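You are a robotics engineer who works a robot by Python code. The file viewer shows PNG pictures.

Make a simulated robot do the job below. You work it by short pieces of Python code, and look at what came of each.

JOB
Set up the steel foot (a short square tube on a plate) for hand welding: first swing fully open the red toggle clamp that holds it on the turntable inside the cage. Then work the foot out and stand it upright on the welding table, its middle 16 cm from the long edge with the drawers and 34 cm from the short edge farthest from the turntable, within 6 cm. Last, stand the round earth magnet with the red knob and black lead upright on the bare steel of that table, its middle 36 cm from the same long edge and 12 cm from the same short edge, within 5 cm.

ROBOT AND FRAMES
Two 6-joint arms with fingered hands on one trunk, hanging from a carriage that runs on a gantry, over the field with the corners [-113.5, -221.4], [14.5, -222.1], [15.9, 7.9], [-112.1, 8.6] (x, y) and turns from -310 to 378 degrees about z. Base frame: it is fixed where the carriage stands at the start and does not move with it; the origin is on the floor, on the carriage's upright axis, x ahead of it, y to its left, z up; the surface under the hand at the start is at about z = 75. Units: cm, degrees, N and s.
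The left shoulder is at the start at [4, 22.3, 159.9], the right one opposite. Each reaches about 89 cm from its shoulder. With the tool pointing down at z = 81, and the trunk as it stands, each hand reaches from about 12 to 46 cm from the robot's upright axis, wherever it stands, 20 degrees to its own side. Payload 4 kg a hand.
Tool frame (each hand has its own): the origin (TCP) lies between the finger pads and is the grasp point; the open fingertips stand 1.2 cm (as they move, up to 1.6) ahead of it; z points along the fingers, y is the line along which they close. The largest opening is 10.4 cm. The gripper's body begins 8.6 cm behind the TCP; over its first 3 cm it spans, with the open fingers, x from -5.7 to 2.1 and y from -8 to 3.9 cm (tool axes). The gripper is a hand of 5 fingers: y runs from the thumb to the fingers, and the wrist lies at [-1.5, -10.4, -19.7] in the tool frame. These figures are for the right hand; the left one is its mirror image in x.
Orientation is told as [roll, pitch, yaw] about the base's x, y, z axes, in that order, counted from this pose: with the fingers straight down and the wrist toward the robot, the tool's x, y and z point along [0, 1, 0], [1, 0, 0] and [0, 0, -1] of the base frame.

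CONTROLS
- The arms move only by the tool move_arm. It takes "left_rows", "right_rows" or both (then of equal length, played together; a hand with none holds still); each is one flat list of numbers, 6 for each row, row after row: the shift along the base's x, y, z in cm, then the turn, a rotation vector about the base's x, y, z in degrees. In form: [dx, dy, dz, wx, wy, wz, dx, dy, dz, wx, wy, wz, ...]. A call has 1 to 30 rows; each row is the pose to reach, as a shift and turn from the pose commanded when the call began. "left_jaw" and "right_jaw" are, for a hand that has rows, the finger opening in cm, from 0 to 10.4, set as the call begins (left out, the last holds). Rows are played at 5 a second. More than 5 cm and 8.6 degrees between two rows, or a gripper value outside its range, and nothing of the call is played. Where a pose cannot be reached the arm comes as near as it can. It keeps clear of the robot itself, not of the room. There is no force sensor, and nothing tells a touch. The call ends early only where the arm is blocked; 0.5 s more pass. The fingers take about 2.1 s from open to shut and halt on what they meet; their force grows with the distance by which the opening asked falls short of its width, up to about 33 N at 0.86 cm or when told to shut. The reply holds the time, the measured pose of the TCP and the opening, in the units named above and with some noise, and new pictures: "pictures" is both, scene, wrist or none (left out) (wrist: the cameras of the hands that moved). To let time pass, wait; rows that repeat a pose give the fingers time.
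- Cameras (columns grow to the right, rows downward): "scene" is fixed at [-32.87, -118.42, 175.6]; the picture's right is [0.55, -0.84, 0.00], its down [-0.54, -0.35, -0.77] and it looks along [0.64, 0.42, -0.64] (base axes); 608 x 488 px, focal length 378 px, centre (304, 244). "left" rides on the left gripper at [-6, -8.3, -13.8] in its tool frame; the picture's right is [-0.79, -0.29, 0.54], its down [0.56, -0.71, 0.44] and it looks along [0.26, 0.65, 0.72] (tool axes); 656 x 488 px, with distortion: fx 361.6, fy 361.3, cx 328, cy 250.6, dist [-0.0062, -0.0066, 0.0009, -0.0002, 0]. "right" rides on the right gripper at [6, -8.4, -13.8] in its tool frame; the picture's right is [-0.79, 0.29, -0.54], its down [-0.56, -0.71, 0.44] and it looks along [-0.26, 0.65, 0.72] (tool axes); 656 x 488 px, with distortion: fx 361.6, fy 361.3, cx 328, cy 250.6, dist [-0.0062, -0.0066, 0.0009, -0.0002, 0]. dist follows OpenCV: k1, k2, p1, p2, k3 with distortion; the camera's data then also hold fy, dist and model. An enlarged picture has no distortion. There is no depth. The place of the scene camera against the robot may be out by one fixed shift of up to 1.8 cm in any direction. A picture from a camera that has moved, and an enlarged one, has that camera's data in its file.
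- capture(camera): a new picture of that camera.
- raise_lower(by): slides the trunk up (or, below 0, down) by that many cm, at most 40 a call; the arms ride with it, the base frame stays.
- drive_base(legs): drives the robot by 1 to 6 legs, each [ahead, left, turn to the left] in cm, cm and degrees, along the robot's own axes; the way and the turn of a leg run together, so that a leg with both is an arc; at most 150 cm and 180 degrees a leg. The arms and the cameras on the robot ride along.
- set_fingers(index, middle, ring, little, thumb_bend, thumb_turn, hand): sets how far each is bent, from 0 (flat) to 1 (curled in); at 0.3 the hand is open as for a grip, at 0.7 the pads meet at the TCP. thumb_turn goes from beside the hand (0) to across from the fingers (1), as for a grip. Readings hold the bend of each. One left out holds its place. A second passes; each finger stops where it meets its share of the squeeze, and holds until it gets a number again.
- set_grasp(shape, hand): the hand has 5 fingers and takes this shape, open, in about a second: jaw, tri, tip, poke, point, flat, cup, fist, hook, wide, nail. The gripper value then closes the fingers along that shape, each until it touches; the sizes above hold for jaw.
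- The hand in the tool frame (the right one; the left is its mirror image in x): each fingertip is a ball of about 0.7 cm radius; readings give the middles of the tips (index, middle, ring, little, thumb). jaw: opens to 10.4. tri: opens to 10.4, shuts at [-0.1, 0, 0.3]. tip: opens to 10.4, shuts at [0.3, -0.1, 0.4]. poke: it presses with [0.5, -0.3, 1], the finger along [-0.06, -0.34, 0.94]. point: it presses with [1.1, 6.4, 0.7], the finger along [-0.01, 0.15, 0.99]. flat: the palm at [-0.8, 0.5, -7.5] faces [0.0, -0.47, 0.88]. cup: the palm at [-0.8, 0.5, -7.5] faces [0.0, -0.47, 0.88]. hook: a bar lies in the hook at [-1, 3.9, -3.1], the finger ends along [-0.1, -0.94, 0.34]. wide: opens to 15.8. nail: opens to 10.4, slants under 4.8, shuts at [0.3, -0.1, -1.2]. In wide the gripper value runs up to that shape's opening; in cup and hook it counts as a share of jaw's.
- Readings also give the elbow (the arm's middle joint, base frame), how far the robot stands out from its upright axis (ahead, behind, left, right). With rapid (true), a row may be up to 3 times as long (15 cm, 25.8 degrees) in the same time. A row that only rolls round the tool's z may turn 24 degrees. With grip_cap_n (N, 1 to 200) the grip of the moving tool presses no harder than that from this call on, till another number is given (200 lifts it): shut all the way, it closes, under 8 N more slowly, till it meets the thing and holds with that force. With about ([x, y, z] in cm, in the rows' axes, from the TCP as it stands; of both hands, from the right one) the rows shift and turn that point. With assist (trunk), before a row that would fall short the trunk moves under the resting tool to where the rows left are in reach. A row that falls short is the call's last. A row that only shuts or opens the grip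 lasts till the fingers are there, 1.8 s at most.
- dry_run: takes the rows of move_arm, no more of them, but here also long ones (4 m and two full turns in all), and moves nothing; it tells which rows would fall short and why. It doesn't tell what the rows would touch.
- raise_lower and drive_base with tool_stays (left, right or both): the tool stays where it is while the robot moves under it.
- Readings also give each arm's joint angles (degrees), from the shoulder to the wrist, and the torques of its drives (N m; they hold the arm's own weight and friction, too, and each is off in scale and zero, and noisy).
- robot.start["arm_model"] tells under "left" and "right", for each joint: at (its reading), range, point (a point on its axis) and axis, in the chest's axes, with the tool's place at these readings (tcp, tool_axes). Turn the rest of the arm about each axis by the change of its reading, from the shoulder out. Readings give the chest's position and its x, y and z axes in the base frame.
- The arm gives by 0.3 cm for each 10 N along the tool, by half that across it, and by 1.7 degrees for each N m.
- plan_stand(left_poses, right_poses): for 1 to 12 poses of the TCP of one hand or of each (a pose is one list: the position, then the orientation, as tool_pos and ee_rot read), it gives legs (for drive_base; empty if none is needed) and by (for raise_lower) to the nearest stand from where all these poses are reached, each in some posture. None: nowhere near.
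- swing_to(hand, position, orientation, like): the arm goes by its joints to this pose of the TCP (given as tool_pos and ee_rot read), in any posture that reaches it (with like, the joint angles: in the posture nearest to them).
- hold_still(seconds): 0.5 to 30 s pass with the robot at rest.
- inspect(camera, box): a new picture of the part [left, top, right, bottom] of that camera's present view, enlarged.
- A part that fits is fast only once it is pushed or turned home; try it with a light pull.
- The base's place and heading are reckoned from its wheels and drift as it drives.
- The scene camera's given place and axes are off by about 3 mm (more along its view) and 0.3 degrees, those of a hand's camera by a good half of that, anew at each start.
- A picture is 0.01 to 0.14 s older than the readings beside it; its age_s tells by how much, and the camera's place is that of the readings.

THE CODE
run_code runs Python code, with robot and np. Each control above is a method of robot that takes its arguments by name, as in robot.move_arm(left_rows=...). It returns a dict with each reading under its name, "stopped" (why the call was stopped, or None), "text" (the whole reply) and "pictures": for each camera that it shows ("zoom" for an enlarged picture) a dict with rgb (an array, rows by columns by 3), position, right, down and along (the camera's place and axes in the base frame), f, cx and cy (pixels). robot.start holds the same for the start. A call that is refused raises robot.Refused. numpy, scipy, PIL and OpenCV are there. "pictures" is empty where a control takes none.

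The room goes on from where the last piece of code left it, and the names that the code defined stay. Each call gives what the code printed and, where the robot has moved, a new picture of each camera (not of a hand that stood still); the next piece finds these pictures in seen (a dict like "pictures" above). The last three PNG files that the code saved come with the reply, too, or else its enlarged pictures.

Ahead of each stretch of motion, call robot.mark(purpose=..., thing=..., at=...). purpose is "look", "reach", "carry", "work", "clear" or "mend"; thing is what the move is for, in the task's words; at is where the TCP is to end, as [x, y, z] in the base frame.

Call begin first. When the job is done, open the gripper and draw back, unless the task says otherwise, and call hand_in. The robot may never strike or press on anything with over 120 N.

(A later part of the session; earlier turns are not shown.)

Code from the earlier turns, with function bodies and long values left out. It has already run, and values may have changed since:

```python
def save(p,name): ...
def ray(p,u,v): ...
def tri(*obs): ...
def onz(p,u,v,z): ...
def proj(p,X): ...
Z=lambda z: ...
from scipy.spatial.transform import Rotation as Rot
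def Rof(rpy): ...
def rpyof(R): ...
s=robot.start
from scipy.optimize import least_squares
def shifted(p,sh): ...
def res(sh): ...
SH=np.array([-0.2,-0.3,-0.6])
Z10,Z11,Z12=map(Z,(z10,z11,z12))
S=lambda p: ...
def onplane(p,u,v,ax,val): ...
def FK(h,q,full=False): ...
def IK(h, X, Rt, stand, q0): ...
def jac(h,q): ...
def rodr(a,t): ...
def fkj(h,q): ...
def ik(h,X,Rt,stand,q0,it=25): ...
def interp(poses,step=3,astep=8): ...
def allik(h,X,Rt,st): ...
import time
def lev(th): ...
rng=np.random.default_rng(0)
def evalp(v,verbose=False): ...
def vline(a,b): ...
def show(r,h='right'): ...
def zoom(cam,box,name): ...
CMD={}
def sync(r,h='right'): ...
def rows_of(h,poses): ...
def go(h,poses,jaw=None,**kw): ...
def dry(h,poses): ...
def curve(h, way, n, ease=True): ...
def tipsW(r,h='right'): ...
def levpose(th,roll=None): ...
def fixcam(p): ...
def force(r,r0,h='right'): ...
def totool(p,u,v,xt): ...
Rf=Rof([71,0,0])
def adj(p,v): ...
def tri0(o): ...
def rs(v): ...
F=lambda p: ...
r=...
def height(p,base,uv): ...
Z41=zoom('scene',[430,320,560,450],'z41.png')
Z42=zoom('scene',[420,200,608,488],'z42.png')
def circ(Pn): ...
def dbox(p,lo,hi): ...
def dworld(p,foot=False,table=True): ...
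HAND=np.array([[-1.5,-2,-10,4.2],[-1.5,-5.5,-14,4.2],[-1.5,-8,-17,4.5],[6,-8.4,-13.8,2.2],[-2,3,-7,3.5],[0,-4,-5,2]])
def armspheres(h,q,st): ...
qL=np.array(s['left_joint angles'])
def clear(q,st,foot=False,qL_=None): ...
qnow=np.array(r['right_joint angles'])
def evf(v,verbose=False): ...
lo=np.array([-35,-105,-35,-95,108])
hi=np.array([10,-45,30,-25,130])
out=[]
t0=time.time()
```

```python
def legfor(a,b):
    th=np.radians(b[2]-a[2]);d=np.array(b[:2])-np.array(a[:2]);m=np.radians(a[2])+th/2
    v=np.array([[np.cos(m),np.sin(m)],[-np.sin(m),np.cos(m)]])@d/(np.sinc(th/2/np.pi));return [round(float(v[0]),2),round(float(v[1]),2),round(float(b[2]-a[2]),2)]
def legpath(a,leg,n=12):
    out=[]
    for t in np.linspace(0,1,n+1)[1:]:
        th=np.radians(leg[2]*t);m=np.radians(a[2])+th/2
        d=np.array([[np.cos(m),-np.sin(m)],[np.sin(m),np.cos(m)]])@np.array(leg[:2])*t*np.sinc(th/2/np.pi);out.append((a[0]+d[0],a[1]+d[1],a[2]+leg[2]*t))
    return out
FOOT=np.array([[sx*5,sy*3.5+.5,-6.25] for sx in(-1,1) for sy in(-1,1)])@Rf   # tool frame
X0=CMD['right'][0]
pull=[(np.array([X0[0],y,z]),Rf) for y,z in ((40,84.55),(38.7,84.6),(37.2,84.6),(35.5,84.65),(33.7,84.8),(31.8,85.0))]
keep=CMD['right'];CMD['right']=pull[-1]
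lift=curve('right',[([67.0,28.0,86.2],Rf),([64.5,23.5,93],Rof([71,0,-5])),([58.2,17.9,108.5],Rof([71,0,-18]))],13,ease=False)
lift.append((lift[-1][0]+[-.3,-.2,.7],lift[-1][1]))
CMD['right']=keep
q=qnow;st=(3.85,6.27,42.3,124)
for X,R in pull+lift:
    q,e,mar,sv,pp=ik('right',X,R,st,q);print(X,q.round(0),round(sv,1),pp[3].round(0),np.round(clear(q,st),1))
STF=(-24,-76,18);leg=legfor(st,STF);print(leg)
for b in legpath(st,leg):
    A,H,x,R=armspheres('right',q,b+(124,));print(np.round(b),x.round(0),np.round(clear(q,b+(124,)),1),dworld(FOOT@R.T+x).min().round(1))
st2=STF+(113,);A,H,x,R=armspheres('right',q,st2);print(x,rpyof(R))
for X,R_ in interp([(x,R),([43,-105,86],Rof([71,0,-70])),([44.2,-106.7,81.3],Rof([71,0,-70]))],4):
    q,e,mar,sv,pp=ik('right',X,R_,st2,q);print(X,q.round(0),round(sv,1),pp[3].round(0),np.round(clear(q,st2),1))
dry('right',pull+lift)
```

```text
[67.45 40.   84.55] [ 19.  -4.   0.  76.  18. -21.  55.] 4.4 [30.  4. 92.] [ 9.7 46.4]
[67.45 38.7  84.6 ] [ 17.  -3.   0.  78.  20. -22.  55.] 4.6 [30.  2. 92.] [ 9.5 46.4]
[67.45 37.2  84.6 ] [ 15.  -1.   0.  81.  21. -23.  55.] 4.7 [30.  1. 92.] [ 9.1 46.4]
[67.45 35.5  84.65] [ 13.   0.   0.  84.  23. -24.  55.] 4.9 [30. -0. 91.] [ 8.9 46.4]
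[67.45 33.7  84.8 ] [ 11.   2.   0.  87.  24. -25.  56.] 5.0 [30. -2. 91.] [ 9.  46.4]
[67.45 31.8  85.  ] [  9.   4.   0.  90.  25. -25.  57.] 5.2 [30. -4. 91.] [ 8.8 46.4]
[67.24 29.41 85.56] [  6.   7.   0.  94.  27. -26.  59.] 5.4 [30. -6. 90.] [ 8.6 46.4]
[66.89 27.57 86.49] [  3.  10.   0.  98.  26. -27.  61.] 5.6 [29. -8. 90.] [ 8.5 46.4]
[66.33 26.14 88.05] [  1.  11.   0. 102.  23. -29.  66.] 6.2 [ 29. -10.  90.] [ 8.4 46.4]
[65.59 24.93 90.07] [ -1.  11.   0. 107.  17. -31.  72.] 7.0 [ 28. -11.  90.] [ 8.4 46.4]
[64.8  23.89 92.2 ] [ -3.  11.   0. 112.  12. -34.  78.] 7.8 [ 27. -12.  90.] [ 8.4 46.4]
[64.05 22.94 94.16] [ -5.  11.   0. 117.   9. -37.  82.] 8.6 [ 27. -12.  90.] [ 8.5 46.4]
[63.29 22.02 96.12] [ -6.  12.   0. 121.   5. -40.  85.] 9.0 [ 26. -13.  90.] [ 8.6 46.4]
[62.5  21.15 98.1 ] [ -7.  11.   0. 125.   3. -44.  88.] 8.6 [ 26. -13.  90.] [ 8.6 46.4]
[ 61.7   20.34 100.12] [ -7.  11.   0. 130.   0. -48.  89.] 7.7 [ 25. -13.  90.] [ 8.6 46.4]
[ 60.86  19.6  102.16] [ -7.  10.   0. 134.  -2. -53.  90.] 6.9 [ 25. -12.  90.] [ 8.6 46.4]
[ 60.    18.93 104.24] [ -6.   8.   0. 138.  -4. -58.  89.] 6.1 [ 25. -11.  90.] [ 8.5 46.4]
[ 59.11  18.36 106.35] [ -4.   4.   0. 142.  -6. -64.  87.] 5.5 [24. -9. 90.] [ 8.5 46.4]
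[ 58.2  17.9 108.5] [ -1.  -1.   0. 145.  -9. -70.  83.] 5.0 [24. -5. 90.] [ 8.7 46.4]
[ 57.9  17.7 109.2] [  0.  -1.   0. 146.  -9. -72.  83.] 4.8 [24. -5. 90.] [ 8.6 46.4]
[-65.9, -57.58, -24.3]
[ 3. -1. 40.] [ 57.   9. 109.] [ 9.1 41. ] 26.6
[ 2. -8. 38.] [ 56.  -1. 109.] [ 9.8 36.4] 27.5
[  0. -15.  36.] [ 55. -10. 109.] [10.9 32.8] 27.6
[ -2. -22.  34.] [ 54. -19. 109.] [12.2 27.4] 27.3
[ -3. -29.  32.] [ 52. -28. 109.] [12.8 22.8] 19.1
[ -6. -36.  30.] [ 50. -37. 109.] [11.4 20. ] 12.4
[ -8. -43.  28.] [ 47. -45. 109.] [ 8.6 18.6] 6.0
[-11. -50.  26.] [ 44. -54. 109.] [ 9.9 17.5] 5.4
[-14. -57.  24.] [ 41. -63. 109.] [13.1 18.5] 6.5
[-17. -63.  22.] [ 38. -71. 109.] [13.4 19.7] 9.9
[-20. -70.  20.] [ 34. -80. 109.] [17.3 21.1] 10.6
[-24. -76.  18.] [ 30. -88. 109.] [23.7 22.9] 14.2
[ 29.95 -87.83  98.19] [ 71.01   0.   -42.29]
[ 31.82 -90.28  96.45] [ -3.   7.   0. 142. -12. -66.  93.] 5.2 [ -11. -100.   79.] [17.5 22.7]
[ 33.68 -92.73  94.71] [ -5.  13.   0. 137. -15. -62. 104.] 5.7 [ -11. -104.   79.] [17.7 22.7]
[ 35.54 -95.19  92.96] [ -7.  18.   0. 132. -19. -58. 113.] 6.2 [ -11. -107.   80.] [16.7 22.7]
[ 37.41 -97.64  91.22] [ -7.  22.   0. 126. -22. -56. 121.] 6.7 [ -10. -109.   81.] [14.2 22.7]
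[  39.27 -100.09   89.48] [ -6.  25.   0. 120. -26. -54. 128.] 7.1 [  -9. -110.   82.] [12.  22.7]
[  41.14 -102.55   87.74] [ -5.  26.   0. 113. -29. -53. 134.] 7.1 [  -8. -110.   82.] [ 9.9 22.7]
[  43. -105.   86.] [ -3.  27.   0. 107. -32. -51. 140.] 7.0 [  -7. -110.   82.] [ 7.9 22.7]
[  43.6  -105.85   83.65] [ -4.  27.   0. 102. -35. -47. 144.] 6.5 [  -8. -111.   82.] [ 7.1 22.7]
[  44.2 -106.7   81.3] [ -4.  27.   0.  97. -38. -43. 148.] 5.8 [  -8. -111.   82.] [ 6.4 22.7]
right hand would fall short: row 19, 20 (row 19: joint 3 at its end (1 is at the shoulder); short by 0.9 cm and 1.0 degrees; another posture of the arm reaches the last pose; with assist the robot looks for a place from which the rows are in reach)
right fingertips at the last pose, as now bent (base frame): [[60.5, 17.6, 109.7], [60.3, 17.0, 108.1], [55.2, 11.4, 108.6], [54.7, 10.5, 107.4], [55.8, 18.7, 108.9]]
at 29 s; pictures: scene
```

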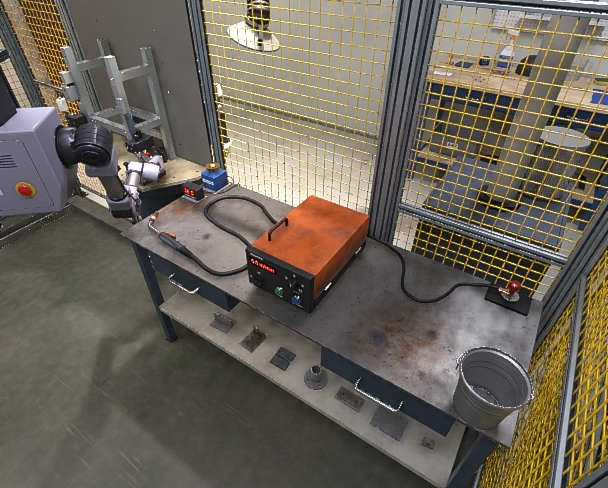

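```python
pull=[(np.array([X0[0],y,z]),Rf) for y,z in ((40.2,84.5),(39.1,84.5),(37.8,84.5),(36.3,84.55),(34.6,84.65),(32.7,84.8),(30.6,85.1))]
keep=CMD['right'];CMD['right']=pull[-1]
lift=curve('right',[([67.3,27.0,86.8],Rf),([66.8,23.0,94],Rof([71,0,-5])),([66.2,17.4,108.8],Rof([71,0,-17.5]))],12,ease=False)
lift.append((lift[-1][0]+[-.1,-.3,1.0],Rof([71,0,-18])))
CMD['right']=keep
q=qnow
for X,R in pull+lift: q,e,mar,sv,pp=ik('right',X,R,st,q)
print(q,sv)
for b in legpath(st,leg):
    A,H,x,R=armspheres('right',q,b+(124,));print(np.round(b),x.round(0),np.round(clear(q,b+(124,)),1),dworld(FOOT@R.T+x).min().round(1))
t=robot.dry_run(right_rows=rows_of('right',pull+lift))['text'];print(t)
if t.startswith('every'):
    robot.mark(purpose='carry',thing='steel foot',at=[44.2,-106.7,81.3])
    r=go('right',pull+lift)
    Z44=zoom('scene',[110,100,210,200],'z44.png')
```

```text
[  2.91  25.46   0.   134.97  -0.11 -64.97 104.78] 5.195069693852662
[ 3. -1. 40.] [ 65.   8. 110.] [11.3 41. ] 18.5
[ 2. -8. 38.] [ 65.  -2. 110.] [11.3 36.4] 19.3
[  0. -15.  36.] [ 63. -11. 110.] [ 5.7 32.8] 20.6
[ -2. -22.  34.] [ 62. -20. 110.] [ 4.5 27.4] 22.1
[ -3. -29.  32.] [ 60. -30. 110.] [ 5.3 22.8] 17.8
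[ -6. -36.  30.] [ 57. -39. 110.] [ 7.6 20. ] 11.7
[ -8. -43.  28.] [ 55. -48. 110.] [ 9.2 18.6] 6.5
[-11. -50.  26.] [ 52. -57. 110.] [11.8 17.5] 6.1
[-14. -57.  24.] [ 49. -66. 110.] [13.7 18.5] 7.1
[-17. -63.  22.] [ 45. -75. 110.] [14.8 19.7] 10.5
[-20. -70.  20.] [ 41. -83. 110.] [18.3 21.1] 10.6
[-24. -76.  18.] [ 37. -92. 110.] [23.6 22.9] 14.2
every row is in reach
right fingertips at the last pose, as now bent (base frame): [[68.7, 17.0, 110.3], [68.5, 16.4, 108.7], [63.4, 10.8, 109.2], [62.9, 9.9, 108.0], [64.0, 18.1, 109.5]]
err [-0.07  0.   -0.25] [ 0.06 -0.13  0.1 ]
stopped None t 33.5
  right_tool_pos [66.03, 17.1, 109.55]
  right_ee_rot [71.1, -0.1, -17.9]
  right_opening 2.77
  right_joint angles [2.4, 25.6, 0.0, 134.9, -0.4, -64.4, 105.1]
  right_joint torques [12.5, 5.75, 0.24, 8.74, -2.03, 2.18, 0.31]
  right_bend [0.56, 0.56, 1.0, 1.0, 0.57, 1.0]
  right_fingertips [[0.75, 2.42, 0.38], [-0.96, 2.51, 0.46], [-2.71, -0.48, -6.64], [-4.33, -0.65, -7.03], [-0.16, -2.3, 0.32]]
  right_elbow [35.1, -15.57, 93.25]
  robot x, y, heading [3.85, 6.27, 42.3]
  chest position [3.85, 6.38, 123.92]
  stands out [56.1, 14.3, 53.5, 44.2]
at 33 s; pictures: scene, right, z44.png
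```

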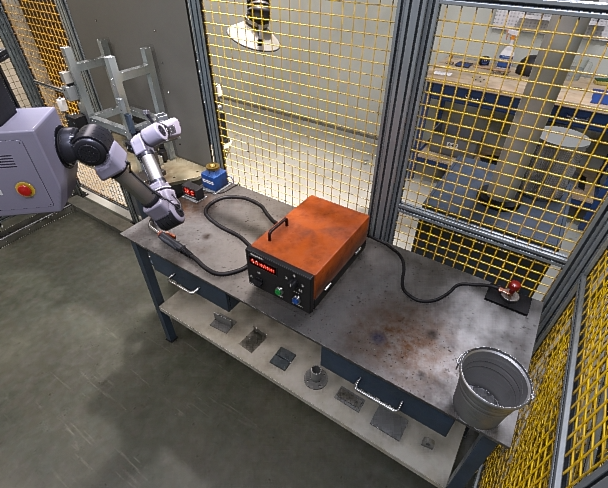

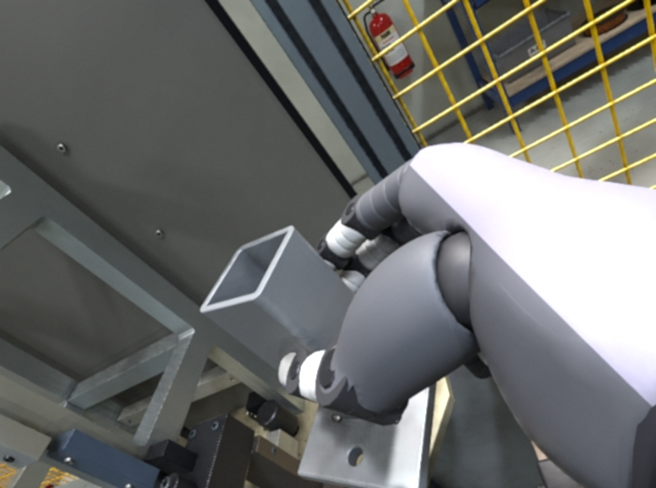

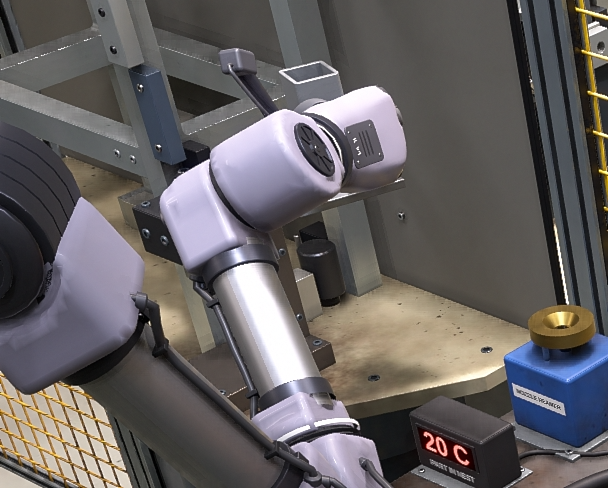

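```python
q=np.array(r['right_joint angles']);mid=(-11,-16,35)
legs=[legfor(st,mid),legfor(mid,STF)];print(legs)
for b in legpath(st,legs[0],4)+legpath(mid,legs[1],8):
    A,H,x,R=armspheres('right',q,b+(124,));print(np.round(b),x.round(0),np.round(clear(q,b+(124,)),1),dworld(FOOT@R.T+x).min().round(1))
r=robot.drive_base(legs=legs);show(r)
Z45=zoom('scene',[118,126,172,190],'z45.png')
```

```text
[[-25.52, -8.12, -7.3], [-38.55, -48.07, -17.0]]
[ 0.  1. 40.] [ 63.   9. 110.] [11.3 43.8] 21.0
[-3. -5. 39.] [ 60.   2. 110.] [11.5 42.1] 24.3
[ -7. -11.  37.] [ 56.  -6. 110.] [12.6 41.4] 27.9
[-11. -16.  35.] [ 52. -13. 110.] [14.7 39.4] 28.0
[-12. -24.  33.] [ 51. -23. 110.] [12.4 33.4] 23.2
[-13. -31.  31.] [ 51. -33. 110.] [12.9 28.7] 14.9
[-14. -39.  29.] [ 49. -43. 110.] [ 9.1 25.9] 7.4
[-15. -46.  26.] [ 48. -53. 110.] [ 9.9 22.7] 5.9
[-17. -54.  24.] [ 45. -63. 110.] [13.5 22. ] 5.9
[-19. -61.  22.] [ 43. -73. 110.] [14. 22.] 10.3
[-21. -69.  20.] [ 40. -82. 110.] [17.9 22.3] 10.3
[-24. -76.  18.] [ 37. -92. 110.] [23.5 22.9] 14.1
stopped None t 38.8
  right_tool_pos [37.07, -92.69, 109.58]
  right_ee_rot [71.0, -0.2, -42.4]
  right_opening 2.78
  right_joint angles [2.5, 25.6, 0.0, 134.9, -0.4, -64.4, 105.0]
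  right_joint torques [11.39, 6.86, -0.54, 8.88, -1.92, 2.31, 0.34]
  right_bend [0.56, 0.57, 1.0, 1.0, 0.57, 1.0]
  right_fingertips [[0.75, 2.42, 0.38], [-0.96, 2.51, 0.46], [-2.71, -0.48, -6.64], [-4.33, -0.65, -7.03], [0.02, -2.33, 0.28]]
  right_elbow [-4.58, -109.53, 93.07]
  robot x, y, heading [-23.86, -76.63, 17.8]
  chest position [-23.96, -76.73, 124.01]
  stands out [56.1, 14.3, 53.5, 44.2]
at 39 s; pictures: scene, right, left, z45.png
```

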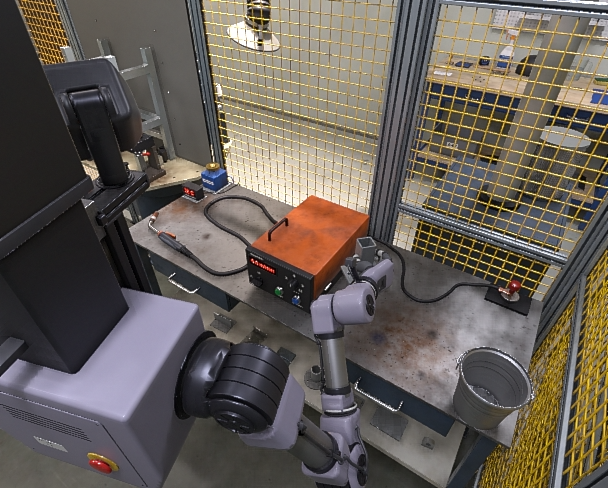

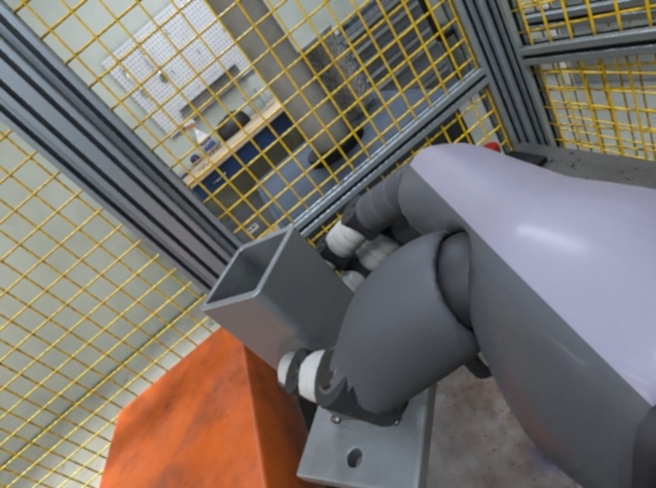

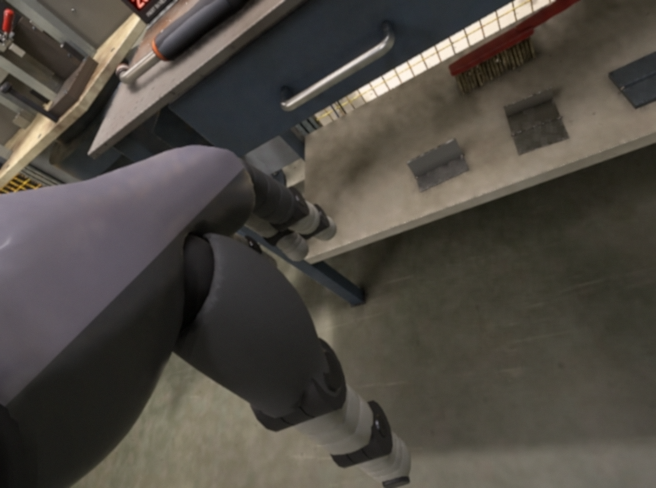

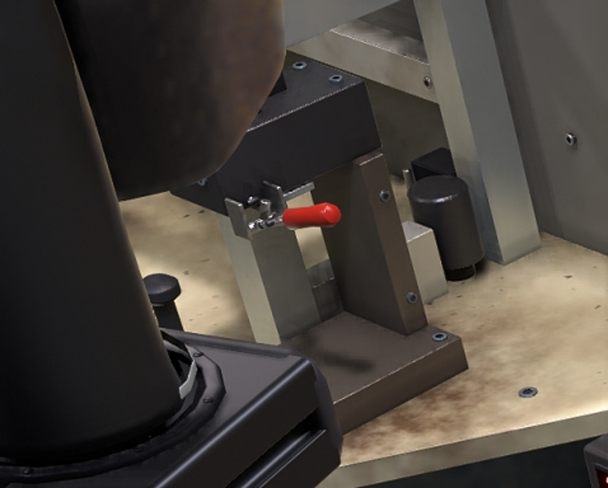

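```python
Z46=zoom('right',[190,210,340,330],'z46.png')
Z47=zoom('right',[285,370,450,488],'z47.png')
Z48=zoom('scene',[335,225,400,290],'z48.png')
r_a=r
```

```text
at 39 s; pictures: z46.png, z47.png, z48.png
```

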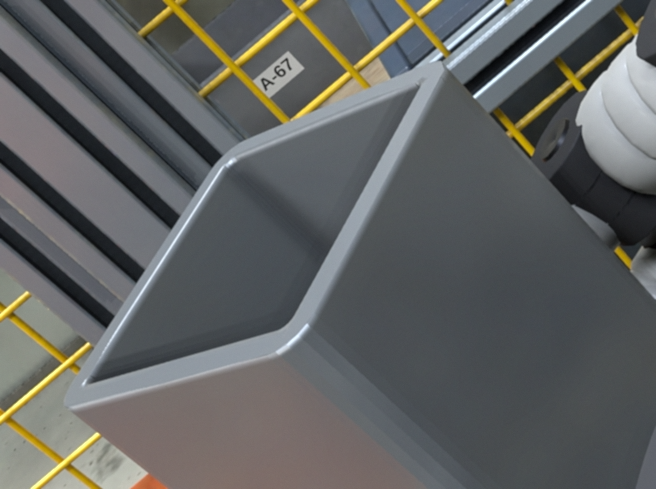

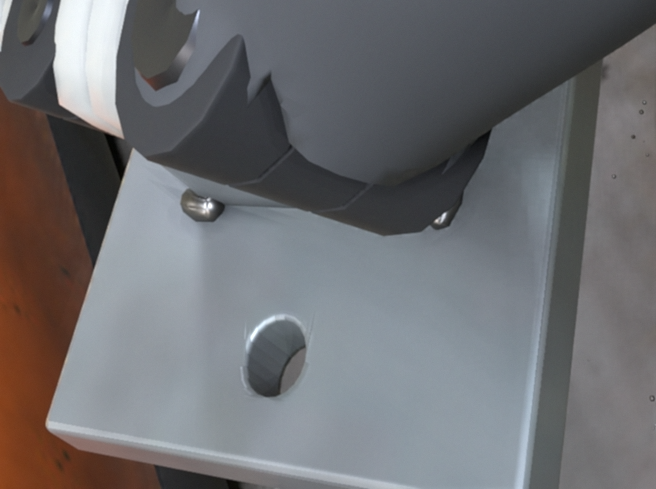

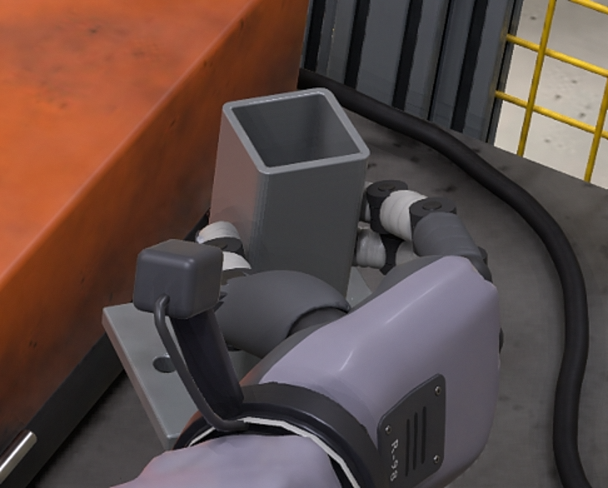

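```python
def footpts(w,H,a=4.95,b=3.5,hx=3.7):
    h=w/2;return dict(nn=(-h,-h,H),pn=(h,-h,H),pp=(h,h,H),np_=(-h,h,H),L=(-a,b,.8),hole=(-hx,0,.8),tack=(-h,h,.9),e1=(-a,-b,.8))
oR=[('nn',Z46,297,350),('pn',Z46,444,60),('pp',Z46,226,152),('np_',Z46,63,410),('L',Z47,45,422),('hole',Z47,276,356),('tack',Z47,202,205)]
oS=[('nn',Z48,263,173),('pn',Z48,370,157),('pp',Z48,328,87),('np_',Z48,220,104),('L',Z48,102,307),('hole',Z48,165,364)]
Xt=np.array(r['right_tool_pos']);Rt=Rof(r['right_ee_rot'])
def rs(v):
    R=Rot.from_euler('xyz',v[3:6],degrees=True).as_matrix();M=footpts(v[6],v[7]);r_=[]
    for k,p,u,w in oR:
        o,d=ray(F(p),u,w);r_+=list(np.cross(v[:3]+R@M[k]-o,d)/.05)
    for k,p,u,w in oS:
        o,d=ray(S(p),u,w);r_+=list(np.cross(v[:3]+[v[8],v[9],v[10]]+R@M[k]-o,d)/.06)
    for u,w in ((519,488),(567,90)):
        o,d=ray(F(Z47),u,w);n=np.cross(d,R[:,0]);n/=np.linalg.norm(n);r_.append((v[:3]+R@M['e1']-o)@n/.05)
    c=v[:3]+R@[0,0,6.2];r_.append((Rt.T@(c-Xt))[1]/.15-.07/.15)
    return np.r_[r_,(v[6]-3.8)/.15,(v[7]-10.6)/.2,v[8]/3,v[9]/3,v[10]/.4]
f=least_squares(rs,np.r_[Xt+[.3,.4,-6.25],0,0,-42,3.8,10.6,0,0,0]);v=f.x;print(v,np.sqrt(np.mean(f.fun**2)))
Rfoot=Rot.from_euler('xyz',v[3:6],degrees=True).as_matrix()
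print('foot bottom centre - TCP',v[:3]-Xt,'axis',Rfoot[:,2])
foot_t=Rt.T@(v[:3]-Xt);foot_R=Rt.T@Rfoot;DR=v[8:11].copy()
```

```text
[ 37.17 -92.39 102.96  -1.3    0.71 -42.72   3.85  10.89   0.1    0.67  -0.14] 0.6986458480630404
foot bottom centre - TCP [ 0.1   0.3  -6.62] axis [0.02 0.01 1.  ]
at 39 s; pictures: none, as the robot has not moved
```

```python
Z49=zoom('left',[60,60,200,175],'z49.png')
robot.mark(purpose='carry',thing='steel foot',at=[44.4,-107.2,81.6])
r=robot.raise_lower(by=-11);show(r);sync(r);CMD['right']=(CMD['right'][0]+[0,0,.25],CMD['right'][1])
Z50=zoom('right',[420,330,620,488],'z50.png')
Z51=zoom('right',[400,60,656,220],'z51.png')
```

```text
stopped None t 40.7
  right_tool_pos [37.17, -92.6, 98.72]
  right_ee_rot [71.1, -0.3, -42.4]
  right_opening 2.78
  right_joint angles [2.3, 25.6, 0.0, 134.9, -0.5, -64.2, 105.1]
  right_joint torques [11.57, 5.84, -0.27, 8.35, -2.01, 2.3, 0.36]
  right_bend [0.56, 0.57, 1.0, 1.0, 0.57, 1.0]
  right_fingertips [[0.75, 2.42, 0.38], [-0.96, 2.51, 0.46], [-2.71, -0.48, -6.64], [-4.33, -0.65, -7.03], [0.02, -2.33, 0.28]]
  right_elbow [-4.38, -109.51, 82.03]
  robot x, y, heading [-23.87, -76.66, 17.8]
  chest position [-23.9, -76.88, 113.13]
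  stands out [56.1, 14.3, 53.5, 44.2]
at 41 s; pictures: scene, right, left, z49.png, z50.png, z51.png
```

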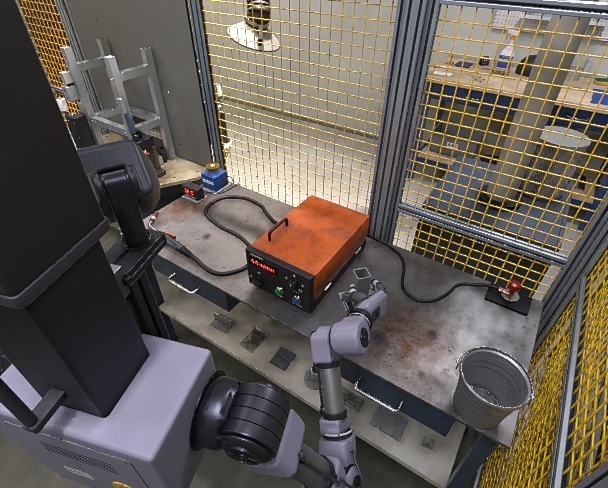

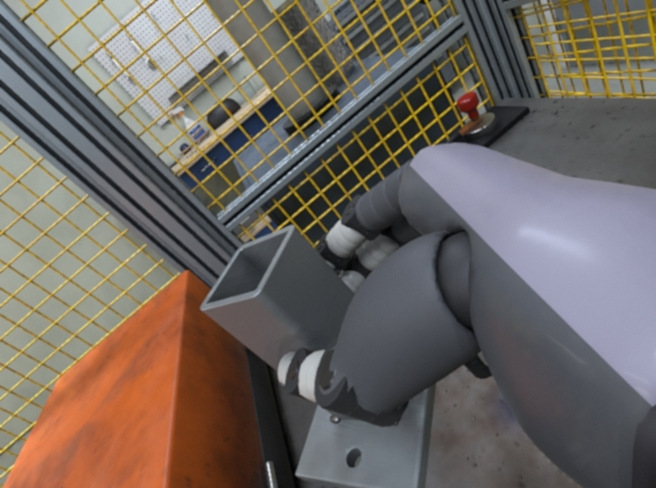

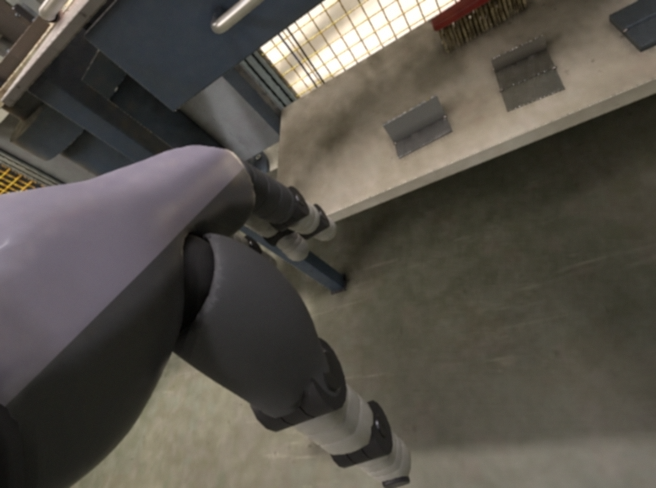

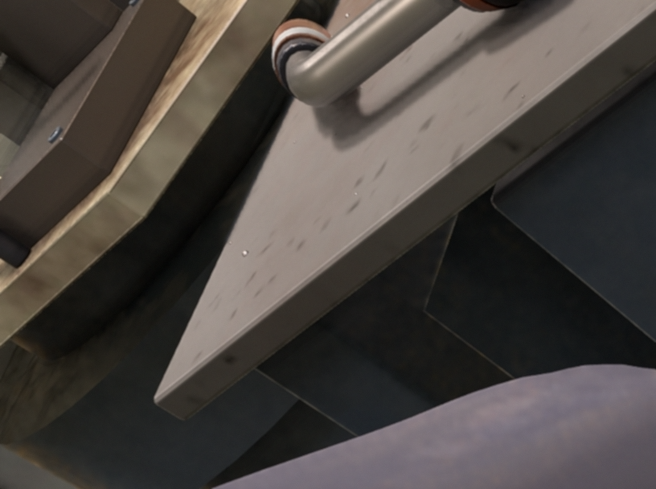

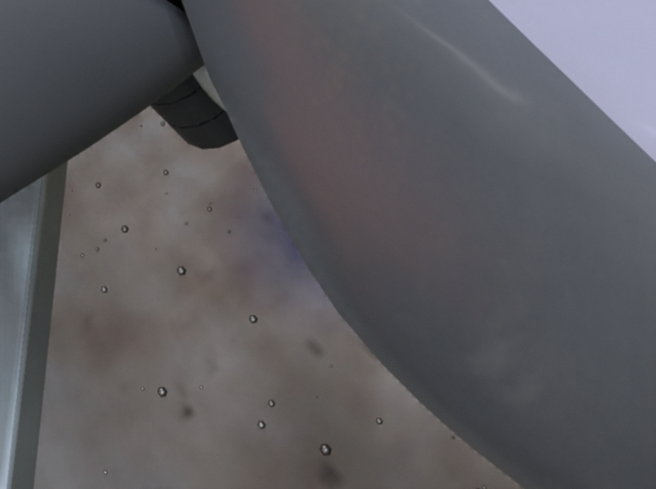

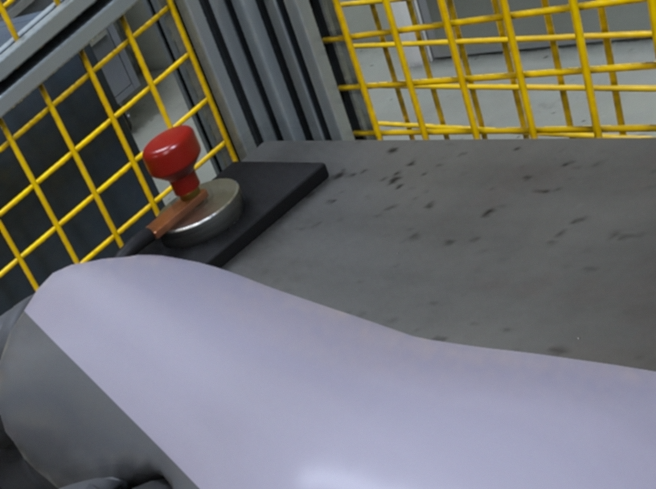

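```python
SO=lambda p:shifted(p,SH-DR*[1,1,0])   # scene camera in the odometry frame
print('near-left',tri((Z49,155,398),(SO(Z11),28,213)))
print('far-right',tri((F(Z51),262,141),(SO(Z12),581,332)))
print('pad corner',tri((F(Z51),328,176),(SO(Z12),431,458)),'top',tri((F(Z51),324,164),(SO(Z12),437,443)))
print('knob top',tri((F(Z51),167,140),(SO(Z12),328,168)))
print('disc top',tri((F(Z51),198,206),(SO(Z12),284,265)))
print('blue',onz(SO(Z10),148,216,75),onz(F(Z50),296,255,75))
Rwant=Rot.from_euler('z',-66,degrees=True).as_matrix()@foot_R.T
print(rpyof(Rwant))
Xpl=np.array([44.6,-107.0,75.0])-Rwant@foot_t;print(Xpl)
ps_=curve('right',[([42.3,-102.5,90.5],Rof([72,-.5,-60])),(Xpl+[0,0,2.2],Rwant)],12)
t=robot.dry_run(right_rows=rows_of('right',ps_))['text'];print(t)
```

```text
near-left (array([30.15, 14.59, 74.96]), [0.36, 0.36])
far-right (array([  86.05, -141.21,   75.19]), [0.27, 0.27])
pad corner (array([  75.9 , -137.36,   75.25]), [0.19, 0.19]) top (array([  75.68, -137.23,   76.3 ]), [0.21, 0.21])
knob top (array([  79.82, -130.29,   83.43]), [0.13, 0.13])
disc top (array([  80.09, -130.52,   77.86]), [0.08, 0.08])
blue [ 41.5  -99.06  75.  ] [ 40.72 -98.36  75.  ]
[ 72.3   -0.92 -65.7 ]
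[  44.22 -107.22   81.62]
every row is in reach
right fingertips at the last pose, as now bent (base frame): [[45.8, -109.2, 84.2], [45.4, -109.5, 82.5], [37.6, -109.7, 83.0], [36.7, -109.9, 81.6], [43.6, -105.0, 83.4]]
at 41 s; pictures: scene
```

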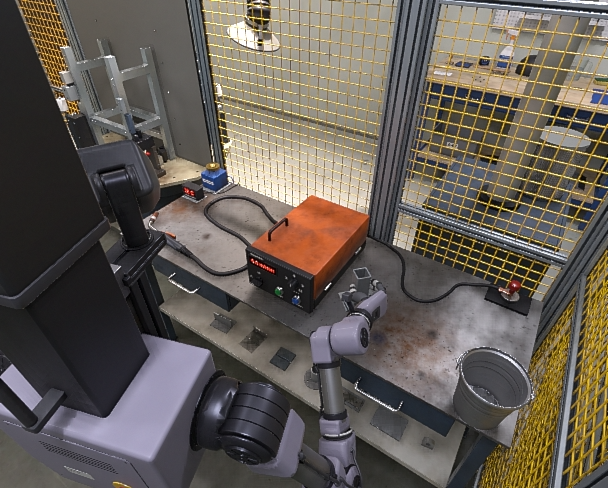

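```python
Xend=np.array([Xpl[0],Xpl[1],81.25])
ps_=curve('right',[([42.3,-102.5,90.5],Rof([72,-.5,-60])),(Xend+[0,0,2.6],Rwant)],11,ease=False)+[(Xend+[0,0,d],Rwant) for d in (1.6,0.9,0.4,0.0)]
r=go('right',ps_)
Z52=zoom('scene',[345,270,445,370],'z52.png')
Z53=zoom('right',[260,340,480,488],'z53.png')
```

```text
err [-0.07  0.09  0.33] [-0.09 -0.48  0.31]
stopped None t 44.0
  right_tool_pos [44.15, -107.13, 81.58]
  right_ee_rot [72.7, -1.2, -65.4]
  right_opening 2.8
  right_joint angles [-5.9, 29.8, 0.0, 95.6, -39.5, -36.4, 152.0]
  right_joint torques [4.41, 6.83, -0.01, 2.61, -0.1, -0.38, -0.09]
  right_bend [0.56, 0.57, 1.0, 1.0, 0.57, 1.0]
  right_fingertips [[0.81, 2.38, 0.33], [-0.95, 2.38, 0.33], [-2.71, -0.48, -6.64], [-4.33, -0.65, -7.03], [0.11, -2.4, 0.27]]
  right_elbow [-8.16, -113.12, 82.89]
  robot x, y, heading [-23.87, -76.66, 17.8]
  chest position [-23.9, -76.77, 113.11]
  stands out [57.5, 14.2, 53.4, 56.3]
at 44 s; pictures: scene, right, z52.png, z53.png
```

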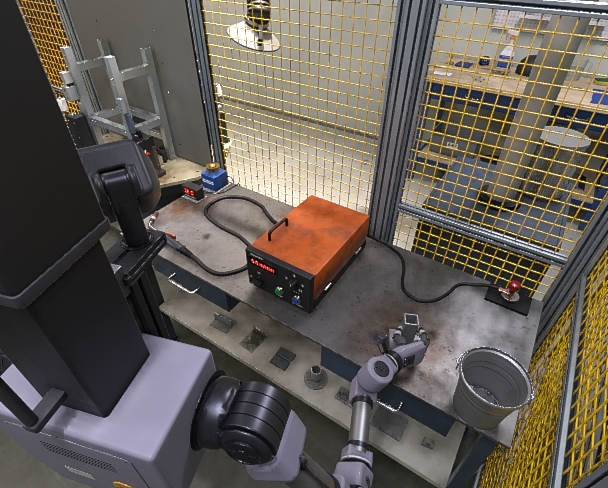

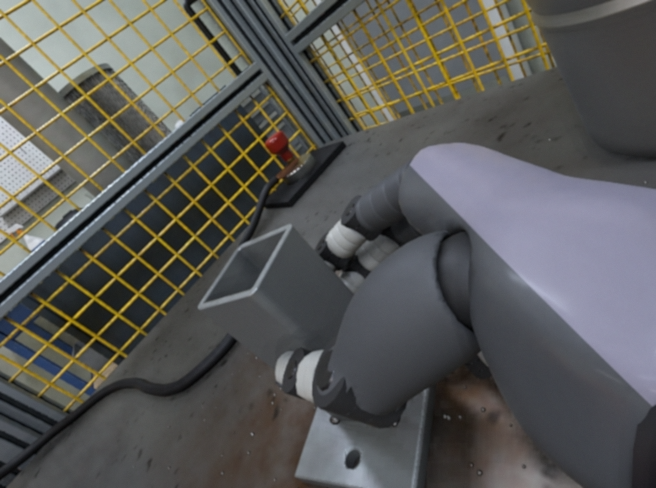

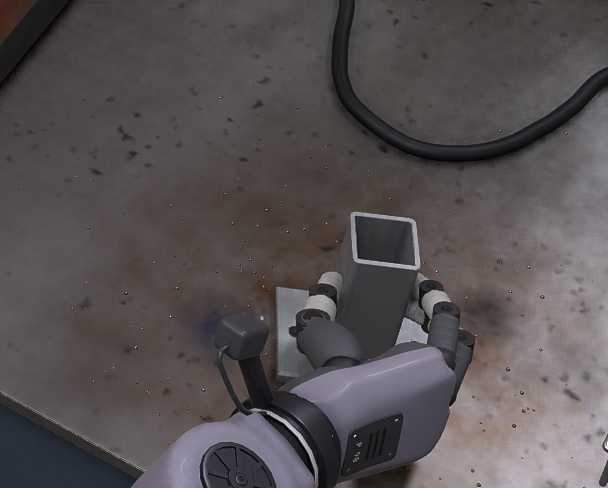

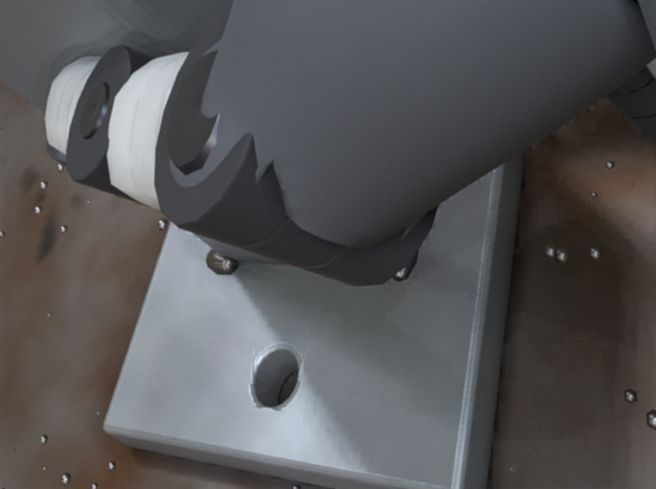

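```python
print('foot top centre (scene frame)',onz(S(Z52),385,240,85.95))
Z54=zoom('right',[245,115,360,215],'z54.png')
print('knob dia',114/Z12['f']*((np.array([80,-130,82.5])-Z12['position'])@Z12['along']),'disc dia',170/Z12['f']*((np.array([80,-130,77.8])-Z12['position'])@Z12['along']))
stn=(-23.87,-76.66,17.8,113.1)
Xr=CMD['right'][0];Rr=CMD['right'][1];dirh=np.array([Rr[0,2],Rr[1,2],0]);dirh/=np.linalg.norm(dirh)
Xret=Xr-5.0*dirh+[0,0,4.5]
qret,e,mar,sv,pp=ik('right',Xret,Rr,stn,r['right_joint angles']);print(qret,sv,clear(qret,stn))
def evm(v,verbose=False):
    st=(v[0],v[1],v[2],v[4]);R=Rof([v[5],0,v[3]]);sc_=1e9
    for b in legpath(stn,legfor(stn,st),3):
        c=clear(qret,b+(v[4],),True);sc_=min(sc_,*c)
        if verbose:print(np.round(b),np.round(c,1))
    A,H,x,R0_=armspheres('right',qret,st);q=qret
    for X,R_ in interp([(x,R0_),([78.5,-129,92],R),([80,-130.4,82.3],R),([80,-130.4,85],R),([64.6,-129,84.5],R),([64.6,-129,81],R),([63,-127,95],R)],9,22):
        q,e,mar,sv,pp=ik('right',X,R_,st,q,30)
        if e>.2: return -99
        c=clear(q,st,True);sc_=min(sc_,mar/2.5,sv*1.5,c[0],c[1])
        if verbose:print('   ',X.round(0),q.round(0),round(mar),round(sv,1),np.round(c,1),pp[3].round(0),pp[5].round(0))
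    return sc_
lo=np.array([0,-105,5,-60,128,0]);hi=np.array([13.5,-75,35,-20,146,10]);out=[];t0=time.time()
while time.time()-t0<15:
    v=lo+(hi-lo)*rng.random(6);out.append((evm(v),v))
out.sort(key=lambda a:-a[0])
while time.time()-t0<35:
    v=np.clip(out[rng.integers(15)][1]+(hi-lo)*.08*rng.standard_normal(6),lo,hi);out.append((evm(v),v));out.sort(key=lambda a:-a[0])
for a in out[:40:5]:print(round(a[0],1),a[1].round(0))
evm(out[0][1],True)
```

```text
foot top centre (scene frame) [  44.41 -106.34   85.95]
knob dia 4.326523519428317 disc dia 6.604519994044962
[-17.85  42.81   0.   109.55 -33.84 -45.8  159.53] 5.515168418042679 (np.float64(3.1395142138873773), np.float64(22.40255138298784))
6.0 [ 13. -83.  15. -60. 136.   0.]
6.0 [ 12. -86.  13. -60. 135.   0.]
6.0 [ 14. -82.  13. -60. 135.   0.]
6.0 [ 12. -87.  15. -60. 135.   0.]
6.0 [ 14. -85.  14. -60. 134.   0.]
6.0 [ 14. -85.  14. -60. 134.   0.]
6.0 [ 13. -86.  12. -59. 135.   0.]
6.0 [ 14. -83.  16. -59. 136.   0.]
[-12. -79.  17.] [14.5 15.8]
[  1. -81.  16.] [12.2  8.7]
[ 13. -83.  15.] [9.7 8.7]
    [  76. -121.  105.] [-14.  45.   0. 109. -13. -53. 133.] 35 6.5 [9.4 8.7] [  26. -128.  112.] [  56. -118.  115.]
    [  77. -124.  101.] [ -4.  42.   0. 102.   0. -63. 108.] 42 7.9 [11.   8.7] [  29. -125.  111.] [  60. -120.  115.]
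    [  78. -126.   96.] [  9.  36.   0.  89.   1. -73.  85.] 42 9.2 [9.1 8.7] [  35. -121.  109.] [  66. -120.  114.]
    [  78. -129.   92.] [ 23.  29.   0.  66.  -7. -76.  67.] 39 8.8 [7.4 8.7] [  41. -116.  110.] [  72. -121.  112.]
    [  79. -130.   87.] [ 26.  27.   0.  53. -10. -65.  69.] 50 7.6 [6.7 8.7] [  42. -114.  110.] [  73. -121.  107.]
    [  80. -130.   82.] [ 34.  25.   0.  32. -16. -51.  72.] 30 4.3 [6.  8.7] [  45. -112.  112.] [  73. -122.  102.]
    [  80. -130.   85.] [ 30.  26.   0.  42. -12. -59.  69.] 40 6.1 [6.  8.7] [  44. -113.  111.] [  73. -122.  105.]
    [  72. -130.   85.] [ 10.  29.   0.  71.  -7. -69.  74.] 46 9.7 [6.7 8.7] [  35. -118.  107.] [  66. -121.  104.]
    [  65. -129.   84.] [ -7.  33.   0.  89.  -4. -74.  82.] 41 9.5 [7.4 8.7] [  27. -122.  107.] [  58. -121.  104.]
    [  65. -129.   81.] [ -5.  30.   0.  81.  -7. -68.  82.] 47 10.1 [7.4 8.7] [  27. -120.  106.] [  58. -121.  101.]
    [  64. -128.   88.] [-10.  36.   0.  98.  -1. -80.  84.] 35 8.2 [8.4 8.7] [  26. -123.  108.] [  57. -120.  108.]
    [  63. -127.   95.] [-13.  45.   0. 111.   7. -91.  89.] 24 5.3 [9.3 8.7] [  26. -128.  112.] [  56. -119.  115.]
at 44 s; pictures: z54.png
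```

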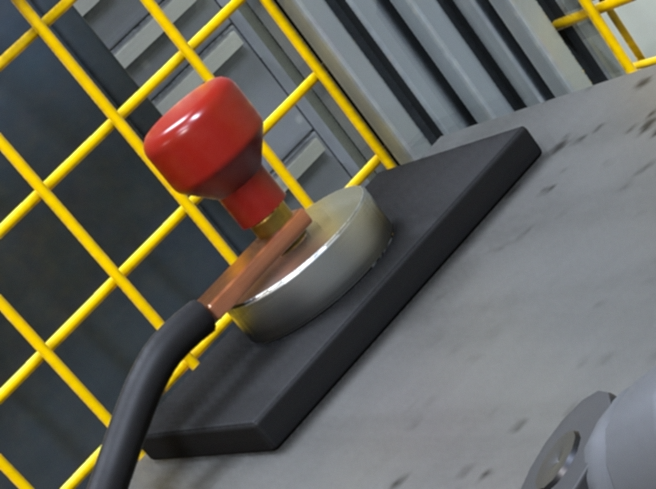

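```python
Xret=Xr-2.8*dirh+[0,0,4.0]
qret,e,mar,sv,pp=ik('right',Xret,Rr,stn,r['right_joint angles']);print(qret,sv,clear(qret,stn))
print(evm([12.5,-87,17.8,-50,135,0],True))
robot.mark(purpose='clear',thing='steel foot',at=(Xret+[0,0,22]).round(1).tolist())
ps_=[(Xr-b*dirh+[0,0,u],Rr) for b,u in ((0,.2),(0,.3),(.2,.4),(.8,.8),(1.7,1.8),(2.4,3.0),(2.8,4.0))]
r=go('right',ps_,jaw=7.0)
if r['stopped'] is None and r['right_opening']>6:
    r=robot.raise_lower(by=22);show(r)
Z55=zoom('scene',[345,270,445,370],'z55.png')
```

```text
[-11.87  37.29   0.   106.06 -32.79 -43.77 152.31] 5.806941770810938 (np.float64(4.052609811155573), np.float64(22.40255138298784))
[-12. -80.  18.] [16.2 15.9]
[  0. -84.  18.] [12.8  7.8]
[ 13. -87.  18.] [9.3 7.3]
    [  78. -121.  103.] [-11.  42.   0. 107. -13. -51. 129.] 37 7.1 [7.4 7.3] [  28. -130.  109.] [  58. -120.  113.]
    [  78. -124.  100.] [ -5.  43.   0. 103.   1. -61. 105.] 41 7.8 [8.  7.3] [  31. -129.  110.] [  61. -121.  114.]
    [  78. -126.   96.] [  5.  38.   0.  94.   4. -72.  83.] 43 8.6 [8.9 7.3] [  35. -126.  108.] [  66. -122.  114.]
    [  78. -129.   92.] [ 16.  32.   0.  78.  -2. -78.  63.] 37 9.2 [7.4 7.3] [  39. -121.  108.] [  71. -122.  112.]
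    [  79. -130.   87.] [ 18.  30.   0.  67.  -5. -68.  64.] 47 9.2 [6.7 7.3] [  40. -119.  108.] [  71. -123.  107.]
    [  80. -130.   82.] [ 22.  27.   0.  52.  -8. -58.  64.] 50 7.8 [5.8 7.3] [  42. -117.  108.] [  72. -123.  102.]
    [  80. -130.   85.] [ 21.  29.   0.  59.  -6. -63.  63.] 52 8.6 [5.8 7.3] [  41. -119.  108.] [  72. -123.  105.]
    [  72. -130.   85.] [  3.  32.   0.  81.  -3. -70.  71.] 45 9.9 [6.7 7.3] [  33. -123.  106.] [  64. -123.  104.]
    [  65. -129.   84.] [-14.  36.   0.  97.  -2. -73.  80.] 42 8.7 [7.4 7.3] [  26. -127.  107.] [  57. -122.  104.]
    [  65. -129.   81.] [-12.  32.   0.  90.  -5. -68.  79.] 47 9.8 [7.4 7.3] [  26. -125.  106.] [  57. -122.  101.]
    [  64. -128.   88.] [-17.  39.   0. 106.   1. -79.  83.] 36 7.1 [7.8 7.3] [  25. -129.  109.] [  56. -121.  108.]
    [  63. -127.   95.] [-21.  53.   0. 119.  11. -88.  92.] 25 3.6 [2.5 7.3] [  27. -134.  114.] [  55. -120.  115.]
2.5161925391355737
err [-0.04 -0.03 -0.35] [0.39 0.17 0.1 ]
stopped None t 45.9
  right_tool_pos [41.62, -108.39, 84.9]
  right_ee_rot [72.3, -0.5, -65.6]
  right_opening 7.18
  right_joint angles [-12.0, 37.0, 0.0, 105.7, -33.1, -43.5, 152.7]
  right_joint torques [5.65, 9.51, -0.16, 6.04, -1.35, 0.14, 0.15]
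  right_bend [0.43, 0.43, 0.95, 0.96, 0.43, 0.99]
  right_fingertips [[0.87, 4.19, 0.39], [-1.01, 4.24, 0.36], [-2.61, -0.68, -5.55], [-4.2, -1.0, -6.21], [0.0, -4.27, 0.33]]
  right_elbow [-9.58, -117.24, 85.35]
  robot x, y, heading [-23.87, -76.66, 17.8]
  chest position [-23.92, -76.77, 113.09]
  stands out [54.9, 14.2, 53.4, 57.7]
stopped None t 49.1
  right_tool_pos [41.58, -108.26, 106.87]
  right_ee_rot [72.3, -0.6, -65.6]
  right_opening 7.18
  right_joint angles [-12.0, 37.3, 0.0, 106.2, -32.7, -43.9, 152.4]
  right_joint torques [5.91, 10.09, -0.09, 6.22, -1.2, 0.06, 0.02]
  right_bend [0.43, 0.43, 0.95, 0.96, 0.43, 0.99]
  right_fingertips [[0.87, 4.19, 0.39], [-1.01, 4.24, 0.36], [-2.61, -0.68, -5.55], [-4.2, -1.0, -6.21], [0.0, -4.27, 0.33]]
  right_elbow [-9.52, -117.52, 107.43]
  robot x, y, heading [-23.87, -76.66, 17.8]
  chest position [-23.9, -76.89, 134.88]
  stands out [54.9, 14.2, 53.7, 57.7]
at 49 s; pictures: scene, right, left, z55.png
```

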